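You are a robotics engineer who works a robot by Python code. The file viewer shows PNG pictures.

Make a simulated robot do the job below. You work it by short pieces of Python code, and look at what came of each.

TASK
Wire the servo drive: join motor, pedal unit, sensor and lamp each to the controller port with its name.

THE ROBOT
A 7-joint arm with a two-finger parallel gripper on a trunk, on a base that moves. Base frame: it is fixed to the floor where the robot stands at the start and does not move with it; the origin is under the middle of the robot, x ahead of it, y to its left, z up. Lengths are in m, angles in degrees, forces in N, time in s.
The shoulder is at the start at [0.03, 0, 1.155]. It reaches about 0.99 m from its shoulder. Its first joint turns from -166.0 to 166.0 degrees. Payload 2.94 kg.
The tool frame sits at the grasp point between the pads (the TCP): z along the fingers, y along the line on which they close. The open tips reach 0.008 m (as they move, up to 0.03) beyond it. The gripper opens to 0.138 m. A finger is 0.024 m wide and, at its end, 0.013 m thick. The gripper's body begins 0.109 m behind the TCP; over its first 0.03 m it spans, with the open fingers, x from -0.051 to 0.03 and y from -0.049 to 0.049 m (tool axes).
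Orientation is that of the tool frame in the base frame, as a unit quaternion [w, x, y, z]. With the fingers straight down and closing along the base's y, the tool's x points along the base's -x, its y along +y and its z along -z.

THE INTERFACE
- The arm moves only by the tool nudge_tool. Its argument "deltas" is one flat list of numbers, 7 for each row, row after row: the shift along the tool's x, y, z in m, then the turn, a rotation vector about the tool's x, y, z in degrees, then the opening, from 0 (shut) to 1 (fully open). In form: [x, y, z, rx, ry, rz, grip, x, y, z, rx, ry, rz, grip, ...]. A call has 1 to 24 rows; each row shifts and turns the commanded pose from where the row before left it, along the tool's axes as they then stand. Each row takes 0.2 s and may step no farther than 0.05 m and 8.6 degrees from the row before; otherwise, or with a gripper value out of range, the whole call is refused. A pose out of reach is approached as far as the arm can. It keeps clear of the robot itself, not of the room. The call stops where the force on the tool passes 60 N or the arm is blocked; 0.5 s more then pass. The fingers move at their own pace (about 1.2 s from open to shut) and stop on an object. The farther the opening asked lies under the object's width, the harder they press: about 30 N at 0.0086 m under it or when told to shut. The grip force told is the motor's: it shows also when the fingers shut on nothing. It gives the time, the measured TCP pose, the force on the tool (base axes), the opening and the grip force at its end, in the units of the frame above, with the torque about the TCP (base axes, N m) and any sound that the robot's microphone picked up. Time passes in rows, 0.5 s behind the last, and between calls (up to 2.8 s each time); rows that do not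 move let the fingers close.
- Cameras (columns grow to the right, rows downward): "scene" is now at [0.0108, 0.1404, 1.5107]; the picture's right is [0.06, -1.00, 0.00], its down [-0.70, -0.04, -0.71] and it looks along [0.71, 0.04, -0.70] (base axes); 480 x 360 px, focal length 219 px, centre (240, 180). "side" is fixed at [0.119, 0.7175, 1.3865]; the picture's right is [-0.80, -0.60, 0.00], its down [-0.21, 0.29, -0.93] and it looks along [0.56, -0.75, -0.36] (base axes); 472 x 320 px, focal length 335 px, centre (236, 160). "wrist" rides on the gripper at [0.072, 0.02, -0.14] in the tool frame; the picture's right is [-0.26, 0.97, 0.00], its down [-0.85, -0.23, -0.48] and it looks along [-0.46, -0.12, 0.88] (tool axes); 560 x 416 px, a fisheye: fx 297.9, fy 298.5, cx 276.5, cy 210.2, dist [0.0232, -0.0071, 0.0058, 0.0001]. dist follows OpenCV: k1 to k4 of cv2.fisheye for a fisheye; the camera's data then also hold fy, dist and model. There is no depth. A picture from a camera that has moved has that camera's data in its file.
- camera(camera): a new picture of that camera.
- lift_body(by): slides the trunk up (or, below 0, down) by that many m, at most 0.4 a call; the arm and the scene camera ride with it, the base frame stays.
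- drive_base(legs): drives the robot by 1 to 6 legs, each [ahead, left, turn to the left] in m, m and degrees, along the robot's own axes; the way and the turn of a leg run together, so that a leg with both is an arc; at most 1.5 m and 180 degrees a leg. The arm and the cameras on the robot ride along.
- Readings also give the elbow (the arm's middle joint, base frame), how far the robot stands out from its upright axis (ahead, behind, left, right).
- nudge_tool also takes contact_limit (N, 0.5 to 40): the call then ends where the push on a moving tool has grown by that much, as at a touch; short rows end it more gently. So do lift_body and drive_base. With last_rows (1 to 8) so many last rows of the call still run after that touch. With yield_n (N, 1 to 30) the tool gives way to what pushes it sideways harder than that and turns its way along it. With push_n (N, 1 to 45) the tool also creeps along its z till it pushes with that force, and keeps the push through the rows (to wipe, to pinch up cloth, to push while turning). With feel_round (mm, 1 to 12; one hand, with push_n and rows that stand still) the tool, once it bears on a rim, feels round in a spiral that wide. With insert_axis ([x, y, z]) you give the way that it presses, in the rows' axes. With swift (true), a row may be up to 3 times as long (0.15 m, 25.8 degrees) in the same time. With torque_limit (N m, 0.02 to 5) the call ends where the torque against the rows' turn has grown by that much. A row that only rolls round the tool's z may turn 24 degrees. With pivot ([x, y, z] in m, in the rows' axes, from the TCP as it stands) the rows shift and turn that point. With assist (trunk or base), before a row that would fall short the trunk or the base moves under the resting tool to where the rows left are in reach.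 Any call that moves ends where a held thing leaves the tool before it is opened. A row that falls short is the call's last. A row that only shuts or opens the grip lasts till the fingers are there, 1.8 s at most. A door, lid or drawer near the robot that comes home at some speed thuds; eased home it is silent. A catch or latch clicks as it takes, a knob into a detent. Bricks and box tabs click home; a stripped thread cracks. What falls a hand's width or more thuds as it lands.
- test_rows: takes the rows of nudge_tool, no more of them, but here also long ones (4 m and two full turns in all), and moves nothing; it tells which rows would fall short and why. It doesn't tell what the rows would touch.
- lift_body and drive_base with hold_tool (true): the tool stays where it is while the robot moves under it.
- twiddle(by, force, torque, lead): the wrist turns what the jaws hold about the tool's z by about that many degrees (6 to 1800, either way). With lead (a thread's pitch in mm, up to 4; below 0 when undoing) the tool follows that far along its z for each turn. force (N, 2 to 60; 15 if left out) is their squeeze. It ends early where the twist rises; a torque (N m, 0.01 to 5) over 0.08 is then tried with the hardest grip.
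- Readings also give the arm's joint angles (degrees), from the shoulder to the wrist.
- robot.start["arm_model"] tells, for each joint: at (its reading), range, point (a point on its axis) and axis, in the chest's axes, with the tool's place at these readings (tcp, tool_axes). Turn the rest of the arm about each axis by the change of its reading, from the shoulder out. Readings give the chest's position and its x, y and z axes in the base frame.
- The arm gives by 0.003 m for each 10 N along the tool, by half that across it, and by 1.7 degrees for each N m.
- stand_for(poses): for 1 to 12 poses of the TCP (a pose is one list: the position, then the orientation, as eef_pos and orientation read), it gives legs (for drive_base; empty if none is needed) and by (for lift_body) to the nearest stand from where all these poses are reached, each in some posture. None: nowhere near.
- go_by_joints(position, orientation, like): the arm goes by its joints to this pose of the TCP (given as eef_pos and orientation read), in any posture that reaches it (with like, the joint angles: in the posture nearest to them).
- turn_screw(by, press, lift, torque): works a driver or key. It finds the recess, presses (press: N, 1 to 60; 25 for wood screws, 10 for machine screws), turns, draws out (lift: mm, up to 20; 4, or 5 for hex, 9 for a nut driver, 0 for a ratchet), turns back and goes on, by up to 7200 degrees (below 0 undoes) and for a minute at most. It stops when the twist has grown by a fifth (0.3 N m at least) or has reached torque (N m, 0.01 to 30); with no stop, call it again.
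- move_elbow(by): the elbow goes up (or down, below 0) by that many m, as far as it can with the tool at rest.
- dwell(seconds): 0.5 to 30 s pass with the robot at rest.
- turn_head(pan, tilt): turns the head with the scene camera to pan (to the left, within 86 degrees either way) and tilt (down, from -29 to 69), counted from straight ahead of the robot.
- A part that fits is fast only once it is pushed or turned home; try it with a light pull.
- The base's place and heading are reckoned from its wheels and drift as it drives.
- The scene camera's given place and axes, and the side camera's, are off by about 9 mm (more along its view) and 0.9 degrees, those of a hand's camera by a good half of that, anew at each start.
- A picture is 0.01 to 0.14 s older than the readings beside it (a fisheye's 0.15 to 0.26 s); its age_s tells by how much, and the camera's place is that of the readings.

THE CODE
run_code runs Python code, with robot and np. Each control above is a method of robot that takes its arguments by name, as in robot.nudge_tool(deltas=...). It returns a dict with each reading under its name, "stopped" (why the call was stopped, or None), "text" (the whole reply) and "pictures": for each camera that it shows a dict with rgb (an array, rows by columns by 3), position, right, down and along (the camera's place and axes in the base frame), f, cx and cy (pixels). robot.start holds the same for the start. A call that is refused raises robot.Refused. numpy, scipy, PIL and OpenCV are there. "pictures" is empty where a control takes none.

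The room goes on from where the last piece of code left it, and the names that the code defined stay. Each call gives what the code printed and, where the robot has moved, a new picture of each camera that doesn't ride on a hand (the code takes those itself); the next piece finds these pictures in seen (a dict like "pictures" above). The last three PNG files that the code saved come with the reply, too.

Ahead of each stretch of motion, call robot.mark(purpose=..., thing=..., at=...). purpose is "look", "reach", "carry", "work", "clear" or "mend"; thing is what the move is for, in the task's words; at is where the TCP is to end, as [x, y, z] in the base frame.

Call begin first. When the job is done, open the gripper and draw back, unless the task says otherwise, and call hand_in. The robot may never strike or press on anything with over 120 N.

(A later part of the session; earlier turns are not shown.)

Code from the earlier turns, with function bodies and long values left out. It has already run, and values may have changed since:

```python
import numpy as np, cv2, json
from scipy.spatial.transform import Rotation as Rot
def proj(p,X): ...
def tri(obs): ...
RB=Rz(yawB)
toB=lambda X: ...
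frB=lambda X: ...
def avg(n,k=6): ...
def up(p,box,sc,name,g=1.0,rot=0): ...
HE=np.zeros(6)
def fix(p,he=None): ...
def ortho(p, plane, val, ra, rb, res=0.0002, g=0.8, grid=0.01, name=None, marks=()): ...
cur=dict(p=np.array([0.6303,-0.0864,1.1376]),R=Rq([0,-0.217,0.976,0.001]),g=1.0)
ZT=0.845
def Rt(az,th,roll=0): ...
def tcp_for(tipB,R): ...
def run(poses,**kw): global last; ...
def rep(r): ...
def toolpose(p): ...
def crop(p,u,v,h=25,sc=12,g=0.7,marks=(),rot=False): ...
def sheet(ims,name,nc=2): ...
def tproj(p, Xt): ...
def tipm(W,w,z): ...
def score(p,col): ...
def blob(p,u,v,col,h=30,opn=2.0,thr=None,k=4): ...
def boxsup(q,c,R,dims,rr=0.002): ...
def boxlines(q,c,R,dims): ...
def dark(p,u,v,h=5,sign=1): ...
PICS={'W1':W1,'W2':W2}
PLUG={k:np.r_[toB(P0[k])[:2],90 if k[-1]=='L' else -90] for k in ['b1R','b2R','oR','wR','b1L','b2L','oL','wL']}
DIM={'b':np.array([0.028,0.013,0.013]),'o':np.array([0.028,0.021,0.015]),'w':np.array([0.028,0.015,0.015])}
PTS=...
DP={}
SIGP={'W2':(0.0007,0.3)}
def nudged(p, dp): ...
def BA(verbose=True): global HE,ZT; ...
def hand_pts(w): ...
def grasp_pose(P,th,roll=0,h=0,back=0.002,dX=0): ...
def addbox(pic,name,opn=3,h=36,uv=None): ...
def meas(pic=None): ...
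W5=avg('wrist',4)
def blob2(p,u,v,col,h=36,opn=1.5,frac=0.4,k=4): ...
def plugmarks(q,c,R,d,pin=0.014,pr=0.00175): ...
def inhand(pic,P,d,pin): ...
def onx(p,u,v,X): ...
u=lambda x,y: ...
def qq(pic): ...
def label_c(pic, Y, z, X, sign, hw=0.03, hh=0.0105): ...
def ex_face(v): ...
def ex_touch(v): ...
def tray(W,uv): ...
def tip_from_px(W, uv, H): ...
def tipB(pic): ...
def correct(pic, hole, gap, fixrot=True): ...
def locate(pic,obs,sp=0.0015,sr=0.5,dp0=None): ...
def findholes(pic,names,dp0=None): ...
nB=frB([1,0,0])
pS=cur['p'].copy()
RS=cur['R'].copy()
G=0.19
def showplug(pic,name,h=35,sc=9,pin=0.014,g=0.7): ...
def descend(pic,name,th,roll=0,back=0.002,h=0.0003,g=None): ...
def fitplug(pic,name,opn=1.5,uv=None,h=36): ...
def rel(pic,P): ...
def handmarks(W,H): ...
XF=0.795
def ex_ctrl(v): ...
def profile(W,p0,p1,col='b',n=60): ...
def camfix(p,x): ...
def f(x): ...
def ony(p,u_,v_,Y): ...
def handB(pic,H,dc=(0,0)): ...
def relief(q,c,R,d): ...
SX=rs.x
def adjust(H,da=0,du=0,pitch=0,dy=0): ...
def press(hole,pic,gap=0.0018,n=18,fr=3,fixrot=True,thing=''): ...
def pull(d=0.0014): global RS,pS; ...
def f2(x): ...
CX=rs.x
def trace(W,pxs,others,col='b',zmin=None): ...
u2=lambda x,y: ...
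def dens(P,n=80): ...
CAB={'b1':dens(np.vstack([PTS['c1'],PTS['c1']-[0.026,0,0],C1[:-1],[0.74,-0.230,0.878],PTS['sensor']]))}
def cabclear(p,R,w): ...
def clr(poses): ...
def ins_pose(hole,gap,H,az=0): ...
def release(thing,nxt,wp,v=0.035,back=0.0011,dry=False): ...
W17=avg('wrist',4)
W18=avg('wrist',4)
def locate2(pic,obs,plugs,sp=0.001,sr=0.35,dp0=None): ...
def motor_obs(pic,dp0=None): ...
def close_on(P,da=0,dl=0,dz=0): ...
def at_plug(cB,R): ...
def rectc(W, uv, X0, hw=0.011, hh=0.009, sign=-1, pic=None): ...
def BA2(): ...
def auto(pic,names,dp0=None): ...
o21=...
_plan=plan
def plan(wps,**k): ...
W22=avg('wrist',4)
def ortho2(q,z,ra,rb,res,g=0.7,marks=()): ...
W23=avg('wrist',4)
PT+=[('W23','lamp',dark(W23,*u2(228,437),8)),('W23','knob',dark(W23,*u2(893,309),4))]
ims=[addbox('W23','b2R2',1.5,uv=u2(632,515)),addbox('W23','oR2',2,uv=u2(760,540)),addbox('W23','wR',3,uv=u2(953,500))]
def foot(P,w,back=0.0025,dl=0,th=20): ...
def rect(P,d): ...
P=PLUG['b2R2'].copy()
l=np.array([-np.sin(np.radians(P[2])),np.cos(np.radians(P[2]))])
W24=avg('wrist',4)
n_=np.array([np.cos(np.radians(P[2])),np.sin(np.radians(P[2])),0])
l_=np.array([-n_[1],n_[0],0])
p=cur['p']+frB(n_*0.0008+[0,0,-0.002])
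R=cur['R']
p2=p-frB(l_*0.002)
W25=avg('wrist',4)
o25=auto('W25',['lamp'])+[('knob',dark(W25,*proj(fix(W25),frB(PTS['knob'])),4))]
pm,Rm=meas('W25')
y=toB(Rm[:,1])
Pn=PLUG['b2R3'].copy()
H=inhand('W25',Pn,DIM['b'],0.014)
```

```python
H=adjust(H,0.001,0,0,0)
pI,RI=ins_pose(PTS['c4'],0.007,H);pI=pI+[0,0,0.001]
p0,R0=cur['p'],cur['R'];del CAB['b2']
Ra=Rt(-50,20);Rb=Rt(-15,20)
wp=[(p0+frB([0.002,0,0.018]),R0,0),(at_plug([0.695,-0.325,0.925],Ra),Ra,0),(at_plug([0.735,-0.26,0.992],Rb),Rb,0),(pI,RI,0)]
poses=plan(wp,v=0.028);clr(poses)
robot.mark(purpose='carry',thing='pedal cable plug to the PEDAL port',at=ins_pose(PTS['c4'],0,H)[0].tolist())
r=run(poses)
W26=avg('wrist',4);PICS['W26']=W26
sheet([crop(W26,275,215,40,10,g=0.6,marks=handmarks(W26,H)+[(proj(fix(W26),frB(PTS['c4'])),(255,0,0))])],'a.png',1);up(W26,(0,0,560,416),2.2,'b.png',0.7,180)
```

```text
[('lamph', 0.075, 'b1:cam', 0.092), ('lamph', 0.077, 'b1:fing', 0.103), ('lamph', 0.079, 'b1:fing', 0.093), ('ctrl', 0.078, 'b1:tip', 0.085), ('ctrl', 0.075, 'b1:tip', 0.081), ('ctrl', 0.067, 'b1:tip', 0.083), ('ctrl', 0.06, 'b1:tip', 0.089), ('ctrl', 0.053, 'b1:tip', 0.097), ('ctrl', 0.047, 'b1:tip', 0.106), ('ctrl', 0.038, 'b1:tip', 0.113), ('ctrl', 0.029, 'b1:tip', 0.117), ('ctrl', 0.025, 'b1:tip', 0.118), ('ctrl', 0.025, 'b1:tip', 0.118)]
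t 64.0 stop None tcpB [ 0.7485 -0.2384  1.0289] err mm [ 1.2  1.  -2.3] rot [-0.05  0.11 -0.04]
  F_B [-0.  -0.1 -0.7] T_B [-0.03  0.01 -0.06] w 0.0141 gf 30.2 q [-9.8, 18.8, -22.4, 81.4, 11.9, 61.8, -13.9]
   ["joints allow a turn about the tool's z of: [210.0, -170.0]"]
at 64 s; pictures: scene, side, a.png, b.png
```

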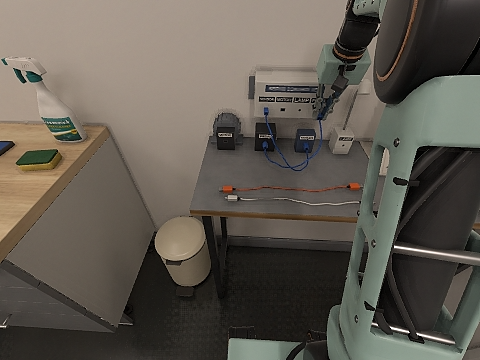

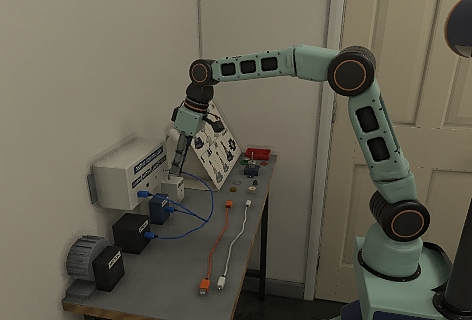

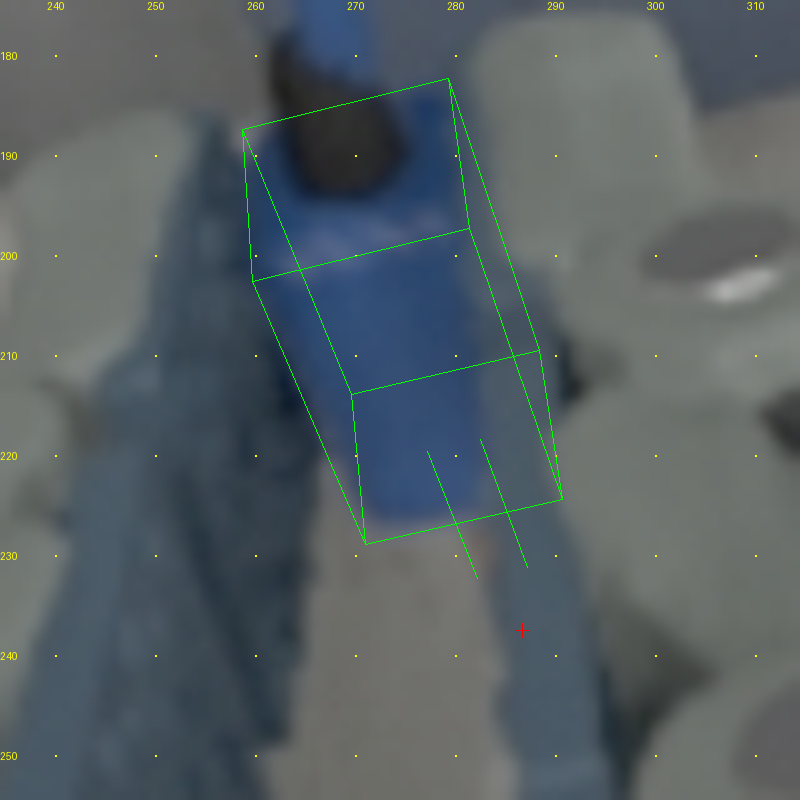

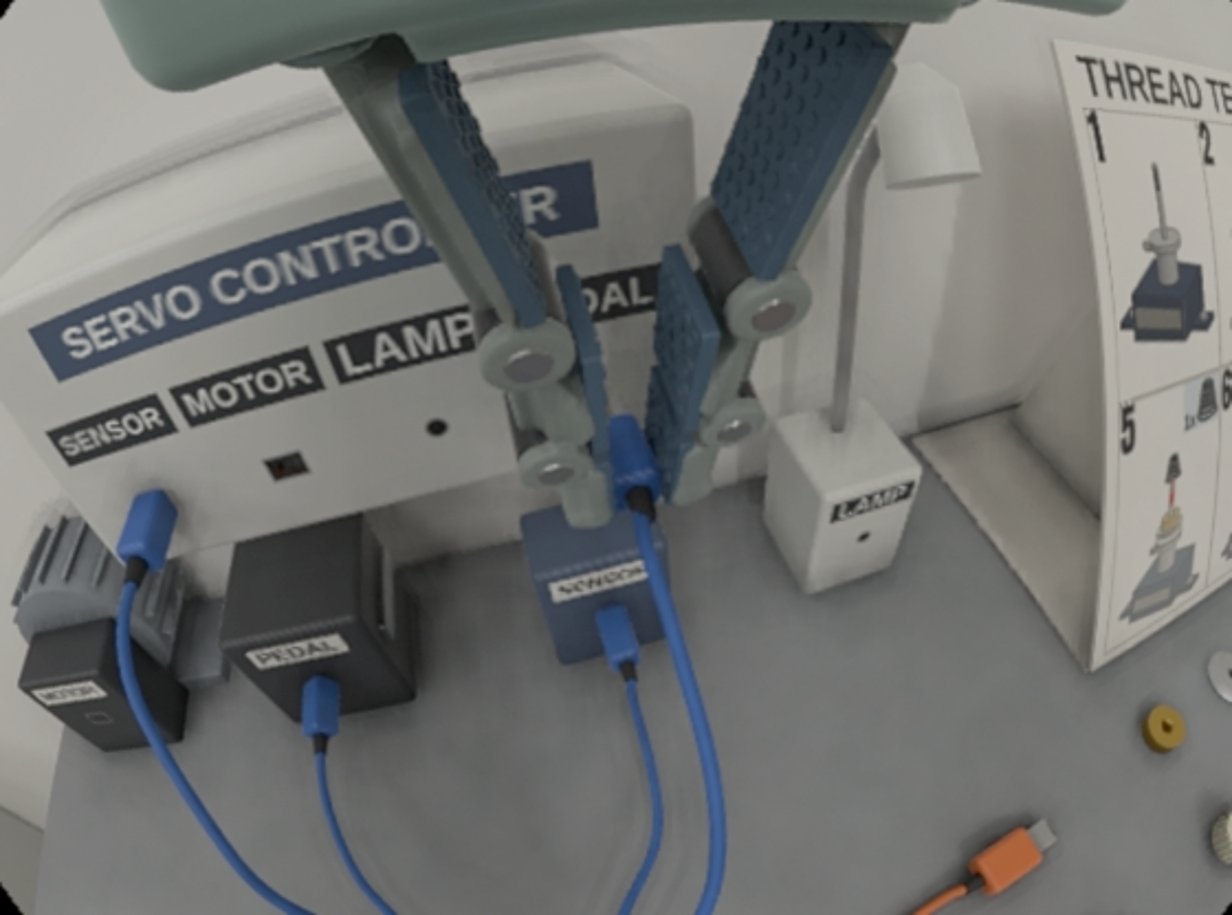

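```python
o26=[('c2',rectc(W26,u2(287,466),XF)),('c3',dark(W26,*u2(437,428),8)),('lamp',dark(W26,*u2(864,537),5)),('motor',np.array(u2(100,718))),('brass',dark(W26,*u2(1167,727),4))]
locate('W26',o26,sp=0.001,sr=0.3);H=adjust(H,0.0004,-0.0005,0,-0.0002);print(tipB('W26'),PTS['c4'])
assert np.linalg.norm(tipB('W26')[0][1:]-PTS['c4'][1:])<0.005
r=press(PTS['c4'],'W26',gap=0.0018,thing='pedal cable plug into the PEDAL port')
W27=avg('wrist',4);PICS['W27']=W27
locate('W27',auto('W27',['c3','lamp']),sp=0.002,sr=0.6);print(tipB('W27'))
cs=frB(PTS['c4']-[0.013,0,0])
sheet([crop(W27,275,208,40,10,g=0.6,marks=plugmarks(qq('W27'),cs,RB,H['d'],0))],'a.png',1)
```

```text
W26 dp [-1.3 -0.4  0.3] [ 0.12  0.41 -0.85] res [-0.1 -0.   0.1 -0.  -0.   0.   0.1  0.1 -0.2 -0.2]
(array([ 0.7888, -0.2406,  1.0034]), array([ 0.9998, -0.0157, -0.0081])) [ 0.7955 -0.2394  1.0048]
move tip mm [4.9 1.2 1.4] rot [-0.06 -0.46  0.9 ]
t 64.6 stop None tcpB [ 0.7537 -0.2409  1.0315] err mm [ 1.8 -2.  -0.7] rot [0.08 0.03 0.06]
  F_B [-0.4  0.3  0.6] T_B [ 0.   -0.01  0.  ] w 0.0141 gf 29.8 q [-9.1, 19.3, -22.0, 80.5, 12.6, 61.8, -15.4]
   ["joints allow a turn about the tool's z of: [210.0, -170.0]"]
t 68.8 stop stopped in row 3: it sank and bears again, or is held from two sides; the commanded pose is now the measured one tcpB [ 0.7678 -0.2404  1.0327] err mm [0. 0. 0.] rot [0. 0. 0.]
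  F_B [-5.8 -0.5  1.5] T_B [-0.01  0.02 -0.03] w 0.0141 gf 30.1 q [-7.0, 25.9, -21.6, 69.5, 13.3, 71.4, -14.6]
   ['mean force: [-6.69, -3.2, 0.02]', "joints allow a turn about the tool's z of: [200.0, -170.0]", 'the tool went since the first touch: [0.0083, 0.0038, 0.0028]', 'stopped in row 3: it sank and bears again, or is held from two sides; the commanded pose is now the measured one']
went [14.1  0.5  1.2]
W27 dp [-0.2  0.4  0.1] [ 0.14  0.13 -0.14] res [ 0.  0. -0. -0.]
(array([ 0.8066, -0.24  ,  1.0042]), array([ 0.9966,  0.012 , -0.0817]))
at 69 s; pictures: scene, side, a.png
```

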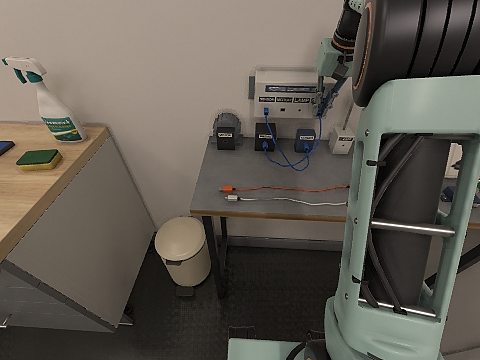

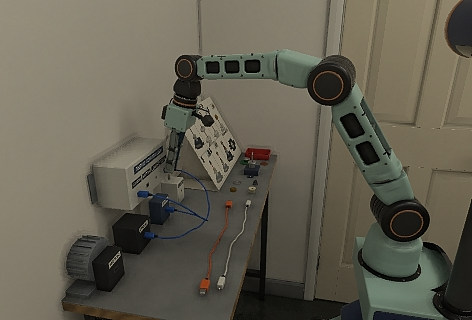

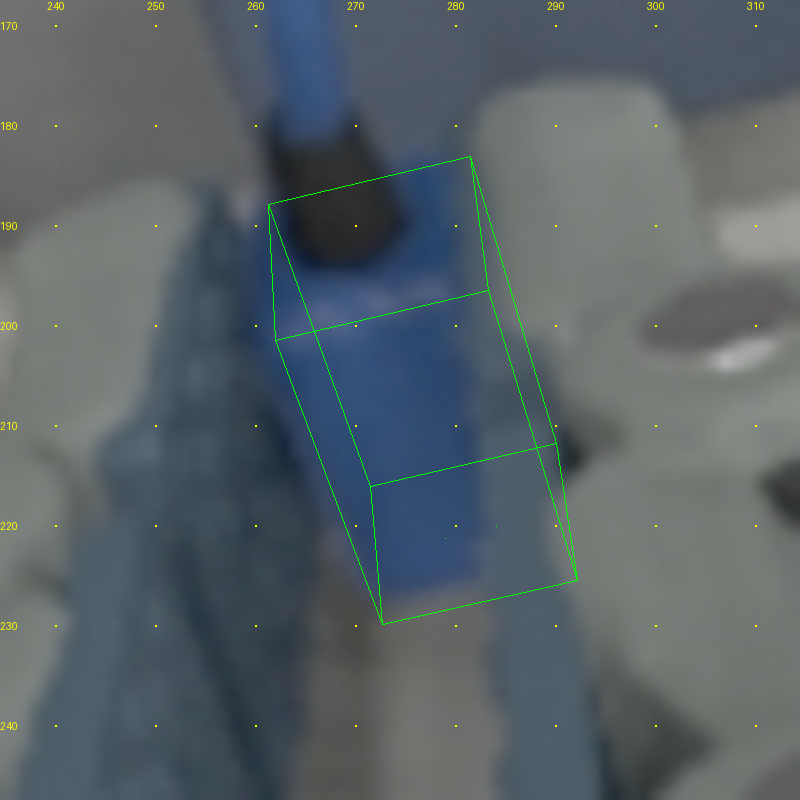

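```python
def level_press(pic,hole,depth=0.007,lim=14,frac=0.9):
    pm,Rm=meas(pic);a_=Rm@H['a'];rv=np.cross(a_,nB)*frac;piv=cur['p']+cur['R']@(H['c']+H['a']*H['d'][0]/2)
    print('level by',np.round(toB(np.degrees(rv)),2));poses=[]
    for k in (0.5,1):
        Q=Rot.from_rotvec(rv*k).as_matrix();poses.append((piv+Q@(cur['p']-piv),Q@cur['R'],0))
    p,R,_=poses[-1];poses+=[(p+nB*0.001*k,R,0) for k in range(1,int(depth*1000)+1)]
    return run(poses,contact_limit=lim)
r=level_press('W27',PTS['c4'])
W28=avg('wrist',4);PICS['W28']=W28
locate('W28',auto('W28',['c3','lamp']),sp=0.002,sr=0.6);print(tipB('W28'))
sheet([crop(W28,275,208,40,10,g=0.6,marks=plugmarks(qq('W28'),cs,RB,H['d'],0))],'a.png',1)
```

```text
level by [-0.   -4.21 -0.62]
t 71.4 stop stopped in row 9: the force on the tool changed by as much as was asked; the commanded pose now lies on the row's line, as far along as the tool got tcpB [ 0.7672 -0.2407  1.0306] err mm [0. 0. 0.] rot [0. 0. 0.]
  F_B [-4.1  0.4  0.4] T_B [ 0.01  0.06 -0.05] w 0.0141 gf 30.0 q [-8.0, 22.7, -21.5, 75.5, 13.3, 64.7, -14.6]
   ["joints allow a turn about the tool's z of: [200.0, -170.0]", 'heard: snap', "stopped in row 9: the force on the tool changed by as much as was asked; the commanded pose now lies on the row's line, as far along as the tool got"]
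W28 dp [0.4 0.6 0.5] [ 0.2   0.01 -0.06] res [ 0.  0.  0. -0.]
(array([ 0.8089, -0.2401,  1.0045]), array([ 0.9999,  0.0052, -0.011 ]))
at 71 s; pictures: scene, side, a.png
```

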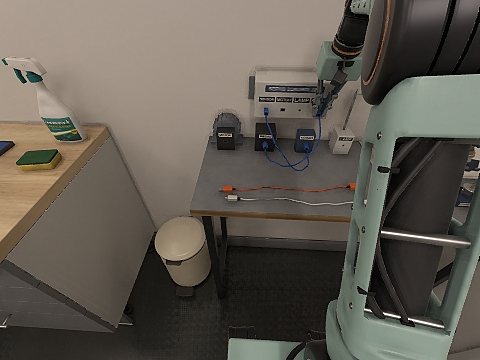

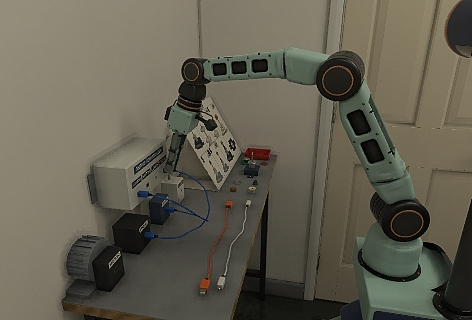

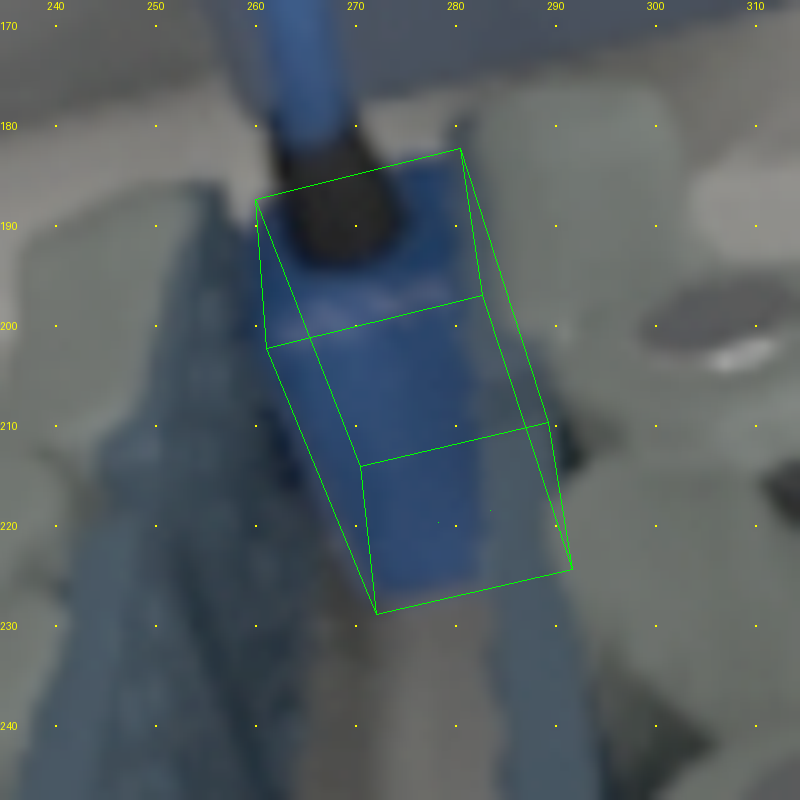

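```python
r=pull(0.0021)
W29=avg('wrist',8);PICS['W29']=W29;locate('W29',auto('W29',['c3','lamp']),sp=0.002,sr=0.6);print(tipB('W29'))
def face(pic,n,hw=0.012,g=0.55):
    X=PTS[n];return ortho(nudged(PICS[pic],DP.get(pic,np.zeros(6))),'x',X[0],(X[2]-hw*0.8,X[2]+hw*0.8),(X[1]-hw,X[1]+hw),0.00006,g=g,grid=0.005)
locate('W22',[('motor',rectc(W22,u2(110,308),XF)),('c2',rectc(W22,u2(979,152),XF)),('c3',dark(W22,*u2(1050,235),6))])
sheet([face('W26','c2'),face('W29','c2'),face('W9','c2'),face('W22','c2'),face('W22','motor',g=0.4),face('W21','motor',g=0.4)],'a.png',3)
Da=avg('side',12)
sheet([crop(Da,203,289,12,25,g=0.6),crop(W5,108,236,20,15,g=0.6),crop(W17,355,186,20,15,g=0.8),crop(W18,368,215,20,15,g=0.8)],'b.png')
```

```text
t 72.3 stop None tcpB [ 0.767  -0.2408  1.0304] err mm [ 1.9 -0.1 -0.2] rot [ 0.04 -0.26  0.14]
  F_B [1.9 2.9 0.9] T_B [ 0.05 -0.09  0.05] w 0.0141 gf 29.8 q [-7.9, 22.3, -21.5, 76.1, 13.4, 64.1, -15.0]
   ['mean force: [0.62, 2.18, 0.92]', "joints allow a turn about the tool's z of: [200.0, -170.0]"]
moved mm [-0.1752 -0.139  -0.2   ]
W29 dp [-0.4  0.9 -0.1] [ 0.1   0.07 -0.01] res [ 0. -0. -0. -0.]
(array([ 0.8089, -0.2401,  1.0046]), array([ 0.9999,  0.0094, -0.0077]))
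W22 dp [ 1.1 -0.9 -1. ] [-0.07  0.19 -0.04] res [-0. -0.  0.  0.  0. -0.]
at 72 s; pictures: scene, side, a.png, b.png
```

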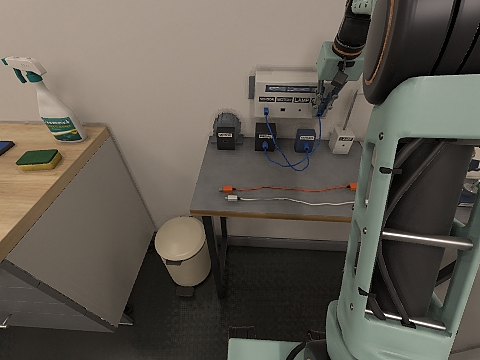

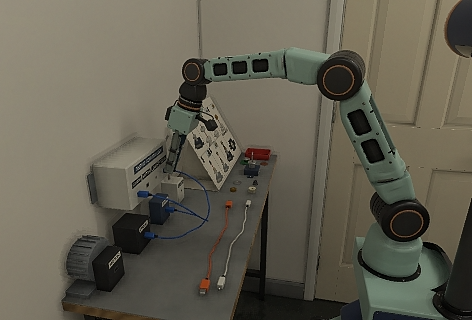

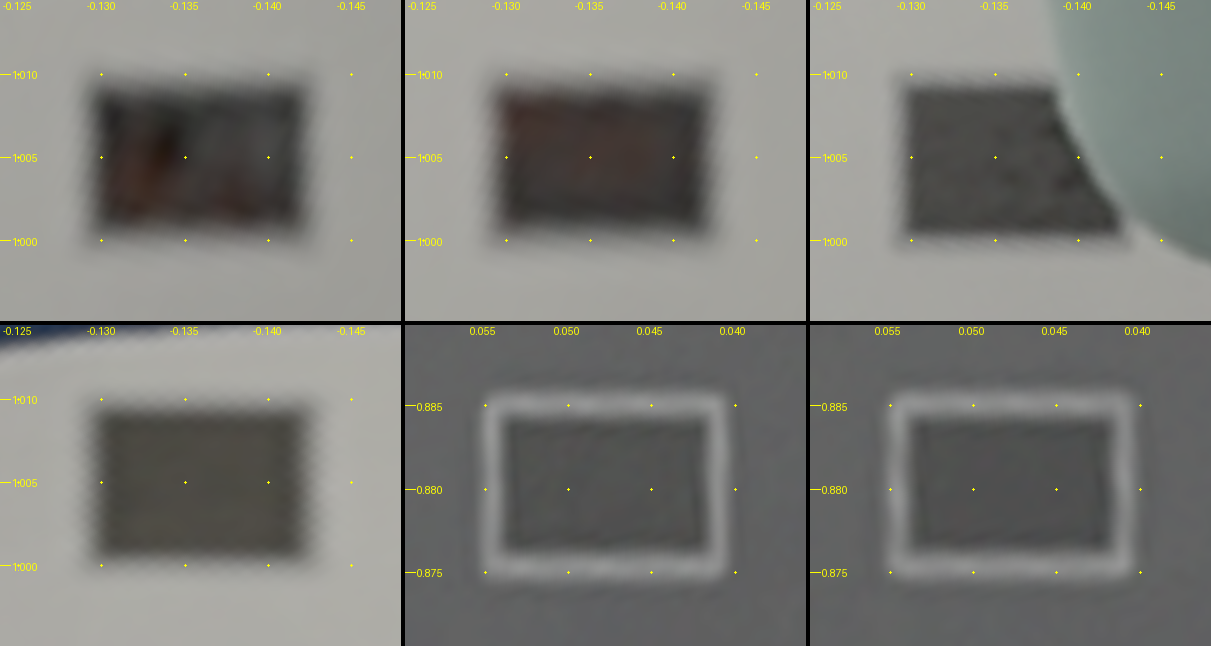

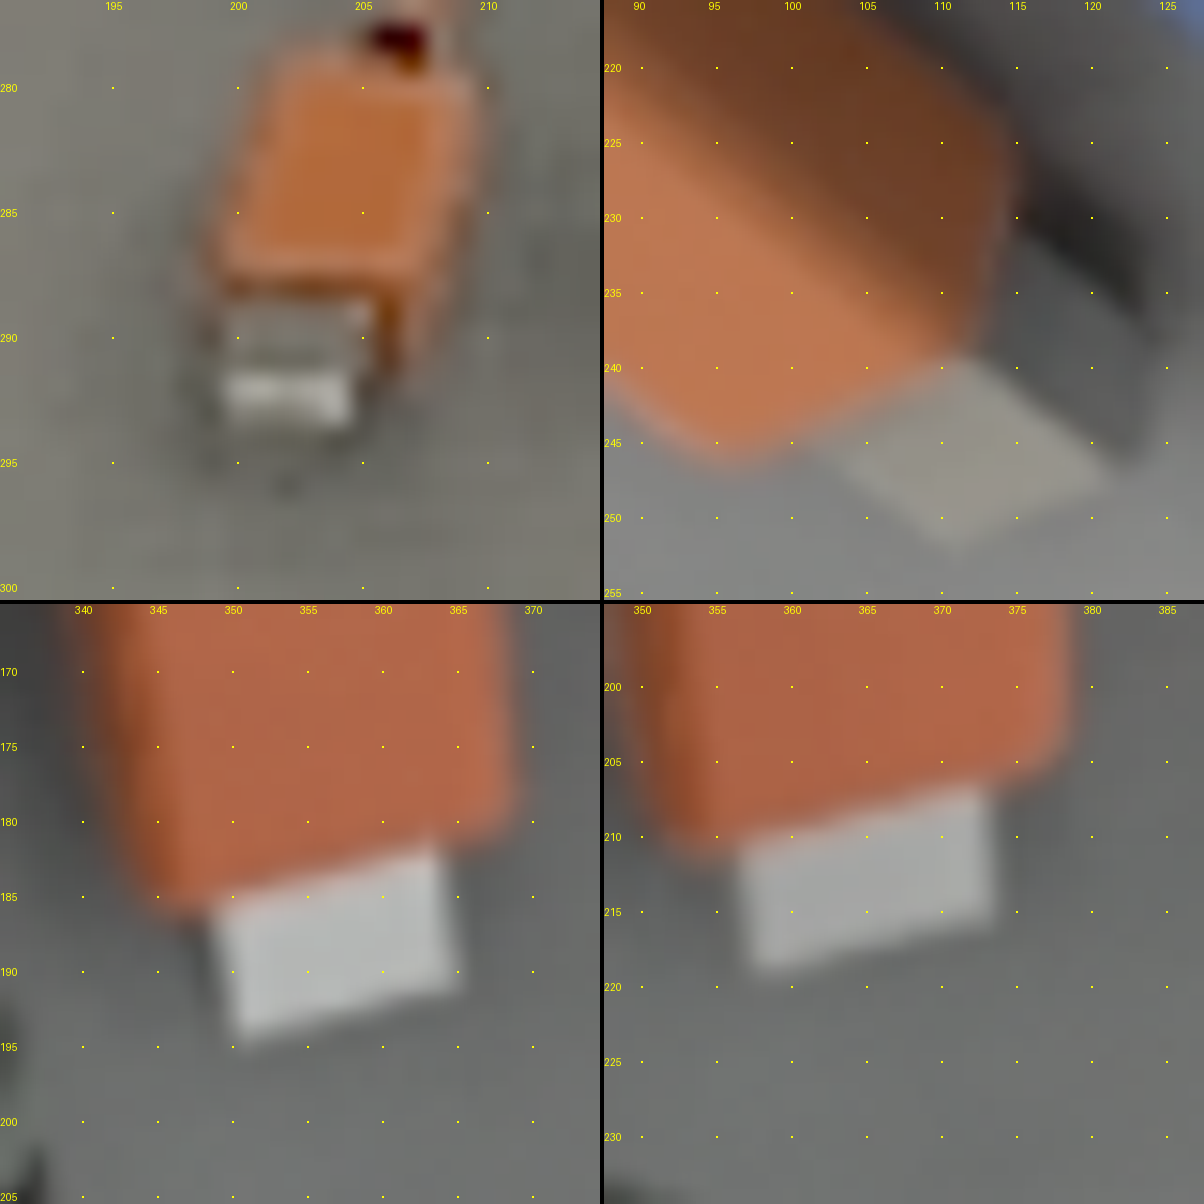

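```python
p=pS-nB*0.0028
r=run([(p,RS,0)]*3);print('moved mm',toB(np.array(r['eef_pos'])-pS)*1e3)
Sa=avg('scene',8);Da=avg('side',8);qsc=camfix(Sa,CX);qs=camfix(Da,SX)
sheet([crop(Da,180,205,45,9,g=0.6),crop(Sa,292,140,45,9,g=0.7)],'a.png')
```

```text
t 73.0 stop None tcpB [ 0.7669 -0.2409  1.0304] err mm [ 2.6 -0.2 -0.2] rot [ 0.11 -0.39  0.27]
  F_B [1.9 1.3 2.2] T_B [ 0.03 -0.12  0.03] w 0.0141 gf 29.5 q [-7.8, 22.3, -21.5, 76.1, 13.4, 64.1, -15.0]
   ['mean force: [1.12, 2.41, 1.43]', "joints allow a turn about the tool's z of: [200.0, -170.0]"]
moved mm [-0.2174 -0.2296 -0.2   ]
at 73 s; pictures: scene, side, a.png
```

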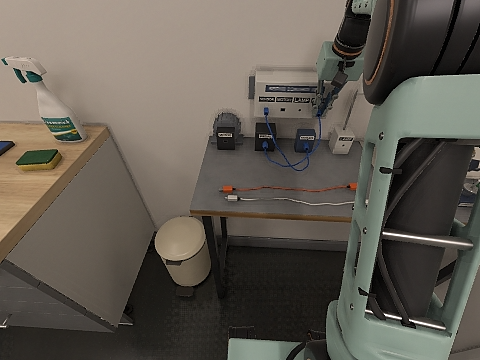

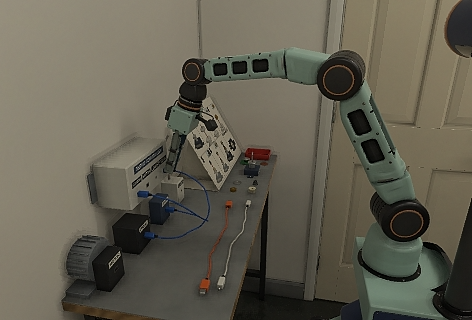

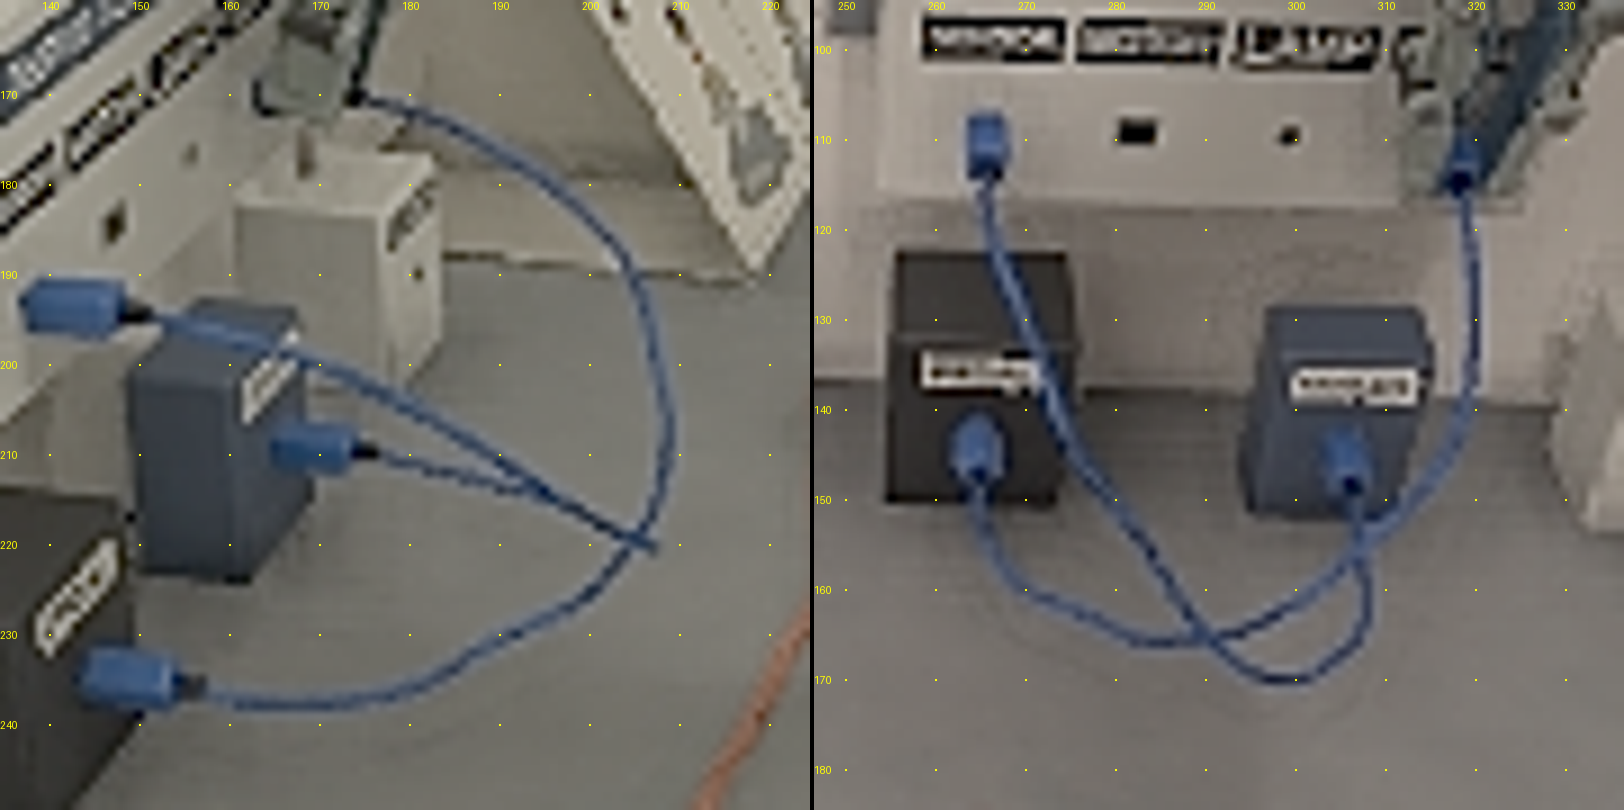

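```python
def curve3d(qa,pa,qb,pb):
    pb=dens(np.array(pb,float),200);out=[];j0=0
    for uv in pa:
        best=[tri([(qa,*uv),(qb,*w_)]) for w_ in pb[j0:]];e=np.array([np.abs(x[1]).sum() for x in best])+0.004*np.arange(len(best));j=int(np.argmin(e));out.append(toB(best[j][0]));j0+=j
    return np.array(out)
C2=curve3d(qs,[(180,171.8),(190,176.7),(200,184),(205,191),(208.7,205),(207.5,214),(204,221),(199,226),(190,231),(180,236),(170,237.7)],qsc,[(318.5,115),(319.5,125),(319.5,137),(317,145),(312,151),(306,157.5),(300,162),(292,165),(284,166),(276,163),(269,159),(265.5,153),(264.7,148)])
print(C2)
CAB['b2']=dens(np.vstack([PTS['c4'],PTS['c4']-[0.03,0,0],C2,PTS['pedal']-[0.03,0,0],PTS['pedal']]))
GO=0.225
TH=15
for th in (12,15,20):clr([grasp_pose(PLUG['oR2'],th,0,h)+(GO,) for h in (0,0.02,0.05)])
ph,Rh=grasp_pose(PLUG['oR2'],TH,0,0.02,0.0025);ph=ph+[0,0,0.001]
wp=[(pS+frB([-0.012,0,0.024]),RS,G),(frB([0.715,-0.30,1.045]),Rt(-22,18),GO),(frB([0.655,-0.348,0.965]),Rt(-62,16),GO),(ph,Rh,GO)]
poses=release('','',wp,dry=True)
```

```text
[[ 0.7428 -0.2387  1.0027]
 [ 0.7123 -0.2366  0.991 ]
 [ 0.6823 -0.234   0.9719]
 [ 0.6644 -0.2226  0.9569]
 [ 0.646  -0.1942  0.9289]
 [ 0.6439 -0.1732  0.9125]
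 [ 0.6288 -0.095   0.939 ]
 [ 0.6441 -0.0962  0.9239]
 [ 0.6701 -0.0993  0.9034]
 [ 0.6998 -0.103   0.8807]
 [ 0.7248 -0.0958  0.876 ]]
[('lamph', 0.097, 'b2:cam', 0.027), ('lamph', 0.097, 'b2:cam', 0.043), ('lamph', 0.097, 'b2:cam', 0.067)]
[('lamph', 0.099, 'b2:cam', 0.023), ('lamph', 0.099, 'b2:cam', 0.039), ('lamph', 0.099, 'b2:body', 0.062)]
[('card', 0.101, 'b2:cam', 0.017), ('lamph', 0.104, 'b2:cam', 0.032), ('lamph', 0.104, 'b2:body', 0.052)]
[('ctrl', 0.015, 'b2:tip', 0.019), ('ctrl', 0.025, 'b2:tip', 0.016), ('ctrl', 0.037, 'b2:tip', 0.018), ('ctrl', 0.048, 'b2:tip', 0.035), ('ctrl', 0.06, 'b2:fing', 0.048), ('lamph', 0.073, 'b2:fing', 0.055), ('lamph', 0.079, 'b2:fing', 0.064), ('lamph', 0.082, 'b2:fing', 0.071), ('lamph', 0.086, 'b2:prox', 0.073), ('lamph', 0.091, 'b2:body', 0.07), ('lamph', 0.094, 'b2:body', 0.058), ('lamph', 0.097, 'b2:cam', 0.049), ('lamph', 0.099, 'b2:cam', 0.039), ('lamph', 0.099, 'b2:cam', 0.039)]
at 73 s; pictures: none, as the robot has not moved
```

```python
C2[6:9]=[[0.648,-0.155,0.90],[0.66,-0.135,0.89],[0.68,-0.115,0.883]]
CAB['b2']=dens(np.vstack([PTS['c4'],PTS['c4']-[0.03,0,0],C2,PTS['pedal']-[0.03,0,0],PTS['pedal']]))
r=release('pedal cable plug in the PEDAL port','motor cable, first plug',wp,back=0.0013)
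W30=avg('wrist',4);PICS['W30']=W30;up(W30,(0,0,560,416),2.2,'a.png',0.7,180)
o30=auto('W30',['lamp'])+[('knob',dark(W30,*proj(fix(W30),frB(PTS['knob'])),4))]
locate('W30',o30,sp=0.001,sr=0.3);PLUG['oR3']=fitplug('W30','oR2',2);rel('W30',PLUG['oR3'])
Da=avg('side',8);qs=camfix(Da,SX)
sheet([showplug('W30','oR3',40,8,pin=0.012),crop(Da,166,171,16,20,g=0.6,marks=plugmarks(qs,cs,RB,H['d'],0))],'b.png')
```

```text
[('ctrl', 0.015, 'b2:tip', 0.019), ('ctrl', 0.025, 'b2:tip', 0.016), ('ctrl', 0.037, 'b2:tip', 0.018), ('ctrl', 0.048, 'b2:tip', 0.035), ('ctrl', 0.06, 'b2:fing', 0.048), ('lamph', 0.073, 'b2:fing', 0.055), ('lamph', 0.079, 'b2:fing', 0.064), ('lamph', 0.082, 'b2:fing', 0.071), ('lamph', 0.086, 'b2:prox', 0.073), ('lamph', 0.091, 'b2:body', 0.07), ('lamph', 0.094, 'b2:body', 0.058), ('lamph', 0.097, 'b2:cam', 0.049), ('lamph', 0.099, 'b2:cam', 0.039), ('lamph', 0.099, 'b2:cam', 0.039)]
t 73.7 stop None tcpB [ 0.7675 -0.2424  1.0296] err mm [ 1.6 -1.7 -1. ] rot [ 0.11 -0.39  0.27]
  F_B [-0.1  0.4 -0.3] T_B [0.03 0.01 0.  ] w 0.0259 gf 0.0 q [-7.7, 22.4, -21.4, 76.2, 13.5, 63.9, -15.1]
   ["joints allow a turn about the tool's z of: [200.0, -170.0]"]
t 77.0 stop None tcpB [ 0.6308 -0.3488  0.8924] err mm [ 2.7 -0.9 -1.8] rot [-0.2  -0.21 -0.  ]
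  F_B [ 0.6 -0.2  0.4] T_B [-0.01  0.    0.01] w 0.0311 gf 0.1 q [-19.7, 23.1, -40.1, 101.9, 0.9, 53.9, 66.6]
   ["joints allow a turn about the tool's z of: [150.0, -260.0]"]
W30 dp [-0.1 -0.4 -0.1] [-0.03  0.06 -0.01] res [-0.  0.  0.  0.]
oR2 [  0.6305  -0.3575 -84.3381] rms 0.2
tips vs plug mm: along -2.1 left 1.0  low corner over table 19.4  yaw 0.2
at 77 s; pictures: scene, side, a.png, b.png
```

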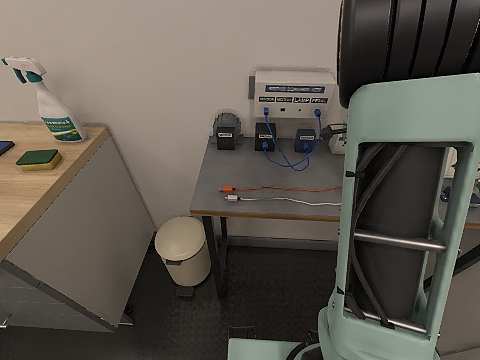

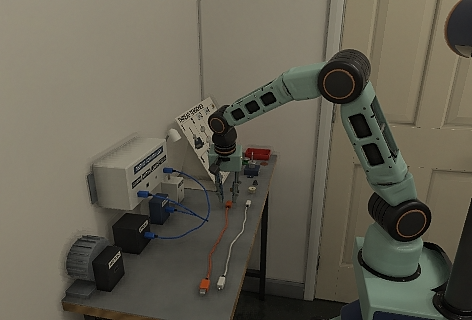

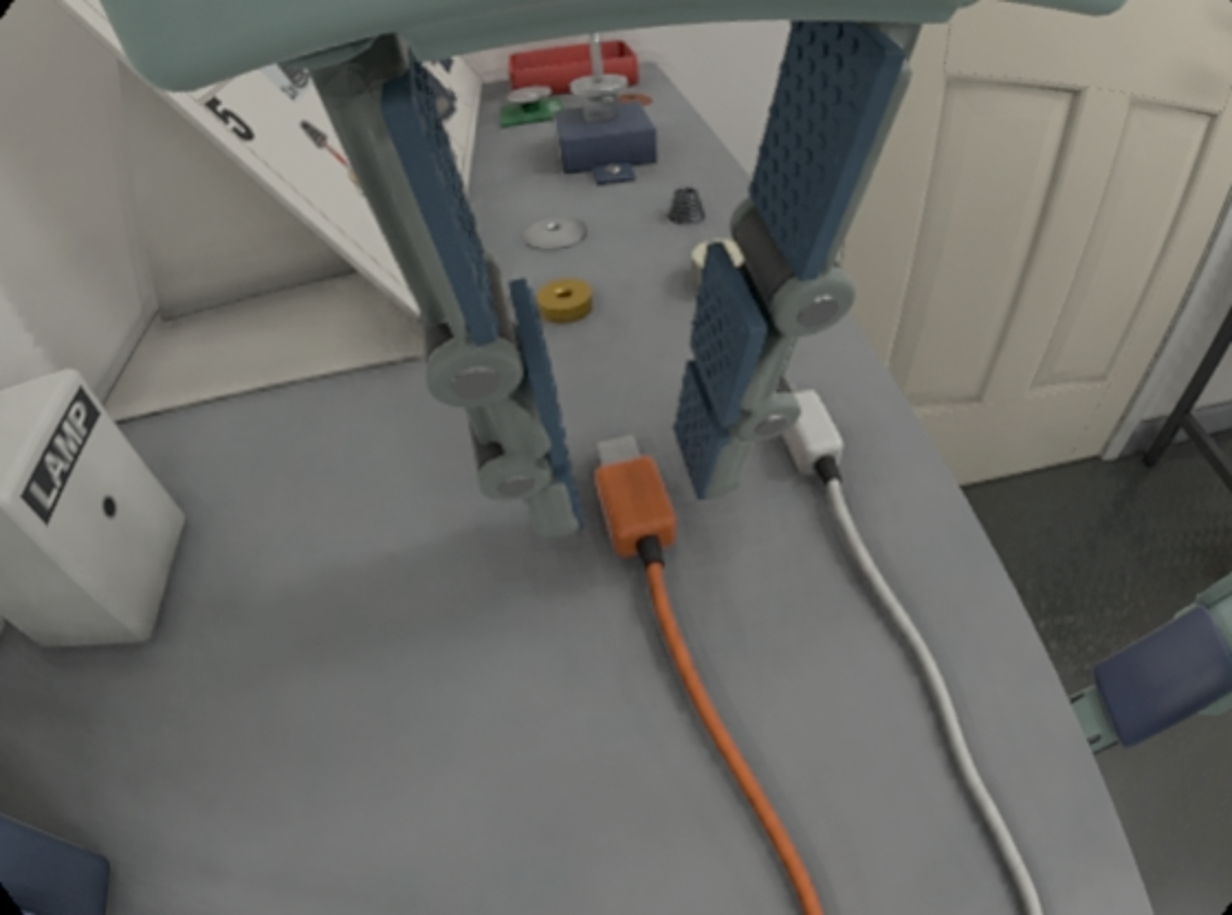

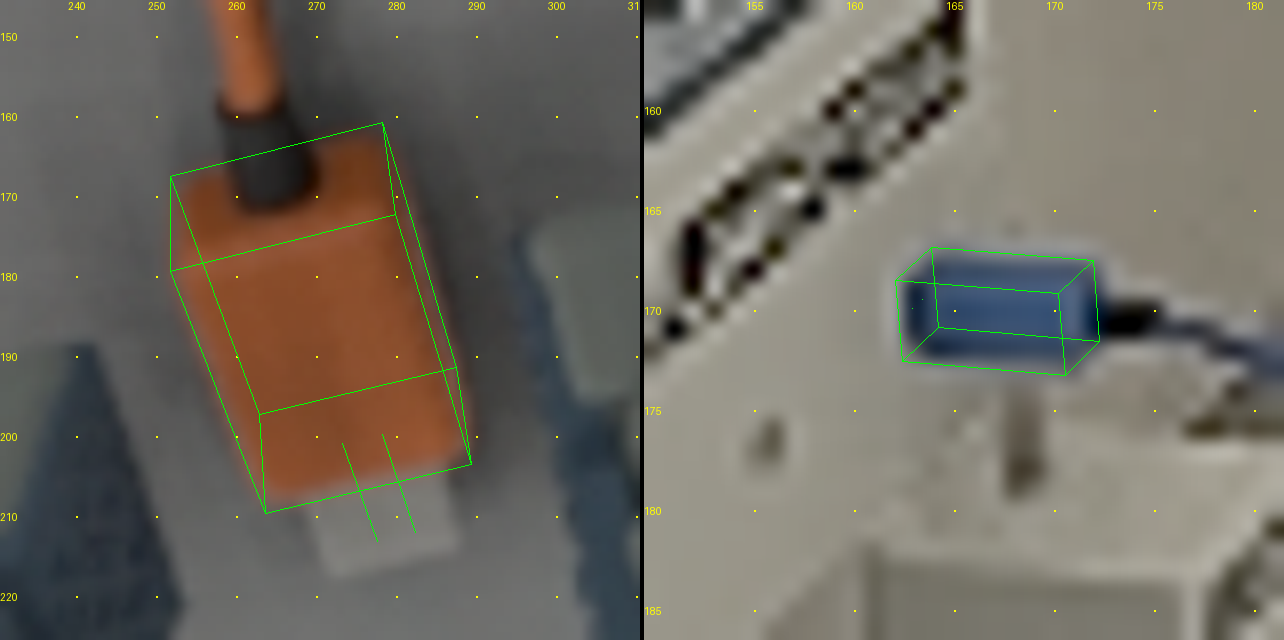

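```python
o30=auto('W30',['lamp'])+[('brass',dark(W30,*u2(563,294),4))]
locate('W30',o30,sp=0.001,sr=0.3);PLUG['oR3']=fitplug('W30','oR2',2);rel('W30',PLUG['oR3'])
def descend(pic,name,th,roll=0,back=0.002,h=0.0,g=None):
    g=cur['g'] if g is None else g
    pm,Rm=meas(pic);P=PLUG[name]
    pd,Rd=grasp_pose(P,th,roll,h,back);pa,_=grasp_pose(P,th,roll,0.012,back);pb,_=grasp_pose(P,th,roll,0.004,back)
    off=cur['p']-pm;Rn=Rd@Rm.T@cur['R'];print('off',np.round(toB(off)*1e3,1),'move',np.round(toB(pd-pm)*1e3,1))
    poses=_plan([(pa+off,Rn,g),(pb+off,Rn,g)],v=0.005,ease=False)+[(pb+off+(pd-pb)*k/2,Rn,g) for k in(1,2,2)]
    return run(poses,contact_limit=3)
r=descend('W30','oR3',TH,back=0.0028,h=-0.0004)
W31=avg('wrist',4);PICS['W31']=W31
def brass(pic):return [('brass',dark(PICS[pic],*proj(fix(PICS[pic]),frB(PTS['brass'])),4))]
o31=auto('W31',['lamp'])+brass('W31')
locate2('W31',o31,['oR3']);rel('W31',PLUG['oR3'])
sheet([showplug('W31','oR3',50,8,pin=0.012)]+[crop(W31,*uv,16,10,marks=[uv]) for n,uv in o31],'a.png',3)
```

```text
W30 dp [-0.6  0.1  0.3] [-0.11  0.09 -0.06] res [ 0.  -0.  -0.1  0.1]
oR2 [  0.63    -0.3574 -84.3892] rms 0.19
tips vs plug mm: along -2.5 left 1.0  low corner over table 19.8  yaw 0.2
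off [-1.8 -0.6  2.2] move [ -1.    0.1 -19.2]
t 78.3 stop None tcpB [ 0.6296 -0.3491  0.8728] err mm [ 2.4 -1.3 -2.2] rot [-0.18 -0.29  0.06]
  F_B [-0.2  0.3  0.2] T_B [-0.02 -0.01  0.03] w 0.0311 gf 0.1 q [-18.8, 24.6, -39.4, 103.2, 2.1, 51.5, 66.2]
   ["joints allow a turn about the tool's z of: [150.0, -260.0]"]
W31 dp [ 3.  -1.   1.7] [-0.2  -0.09 -0.07] rms 0.7
tips vs plug mm: along -1.4 left 1.7  low corner over table 3.4  yaw -0.1
at 78 s; pictures: scene, side
```

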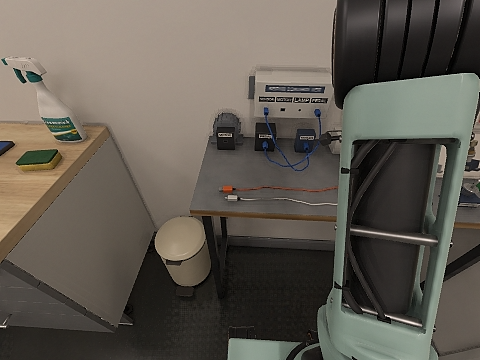

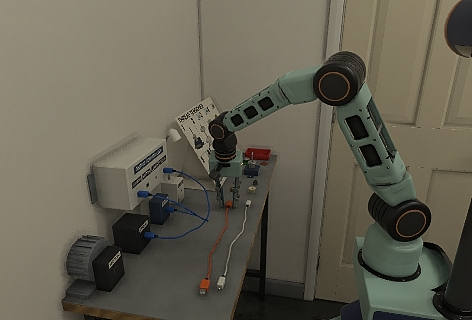

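```python
sheet([showplug('W31','oR3',45,7,pin=0.012)]+[crop(W31,*uv,16,10,marks=[uv]) for n,uv in o31],'d.png',2)
up(W31,(0,0,560,416),2.2,'e.png',0.7,180);print(o31)
```

```text
[('lamp', array([523.3868, 198.787 ])), ('brass', array([304.8583, 296.5538]))]
at 78 s; pictures: d.png, e.png
```

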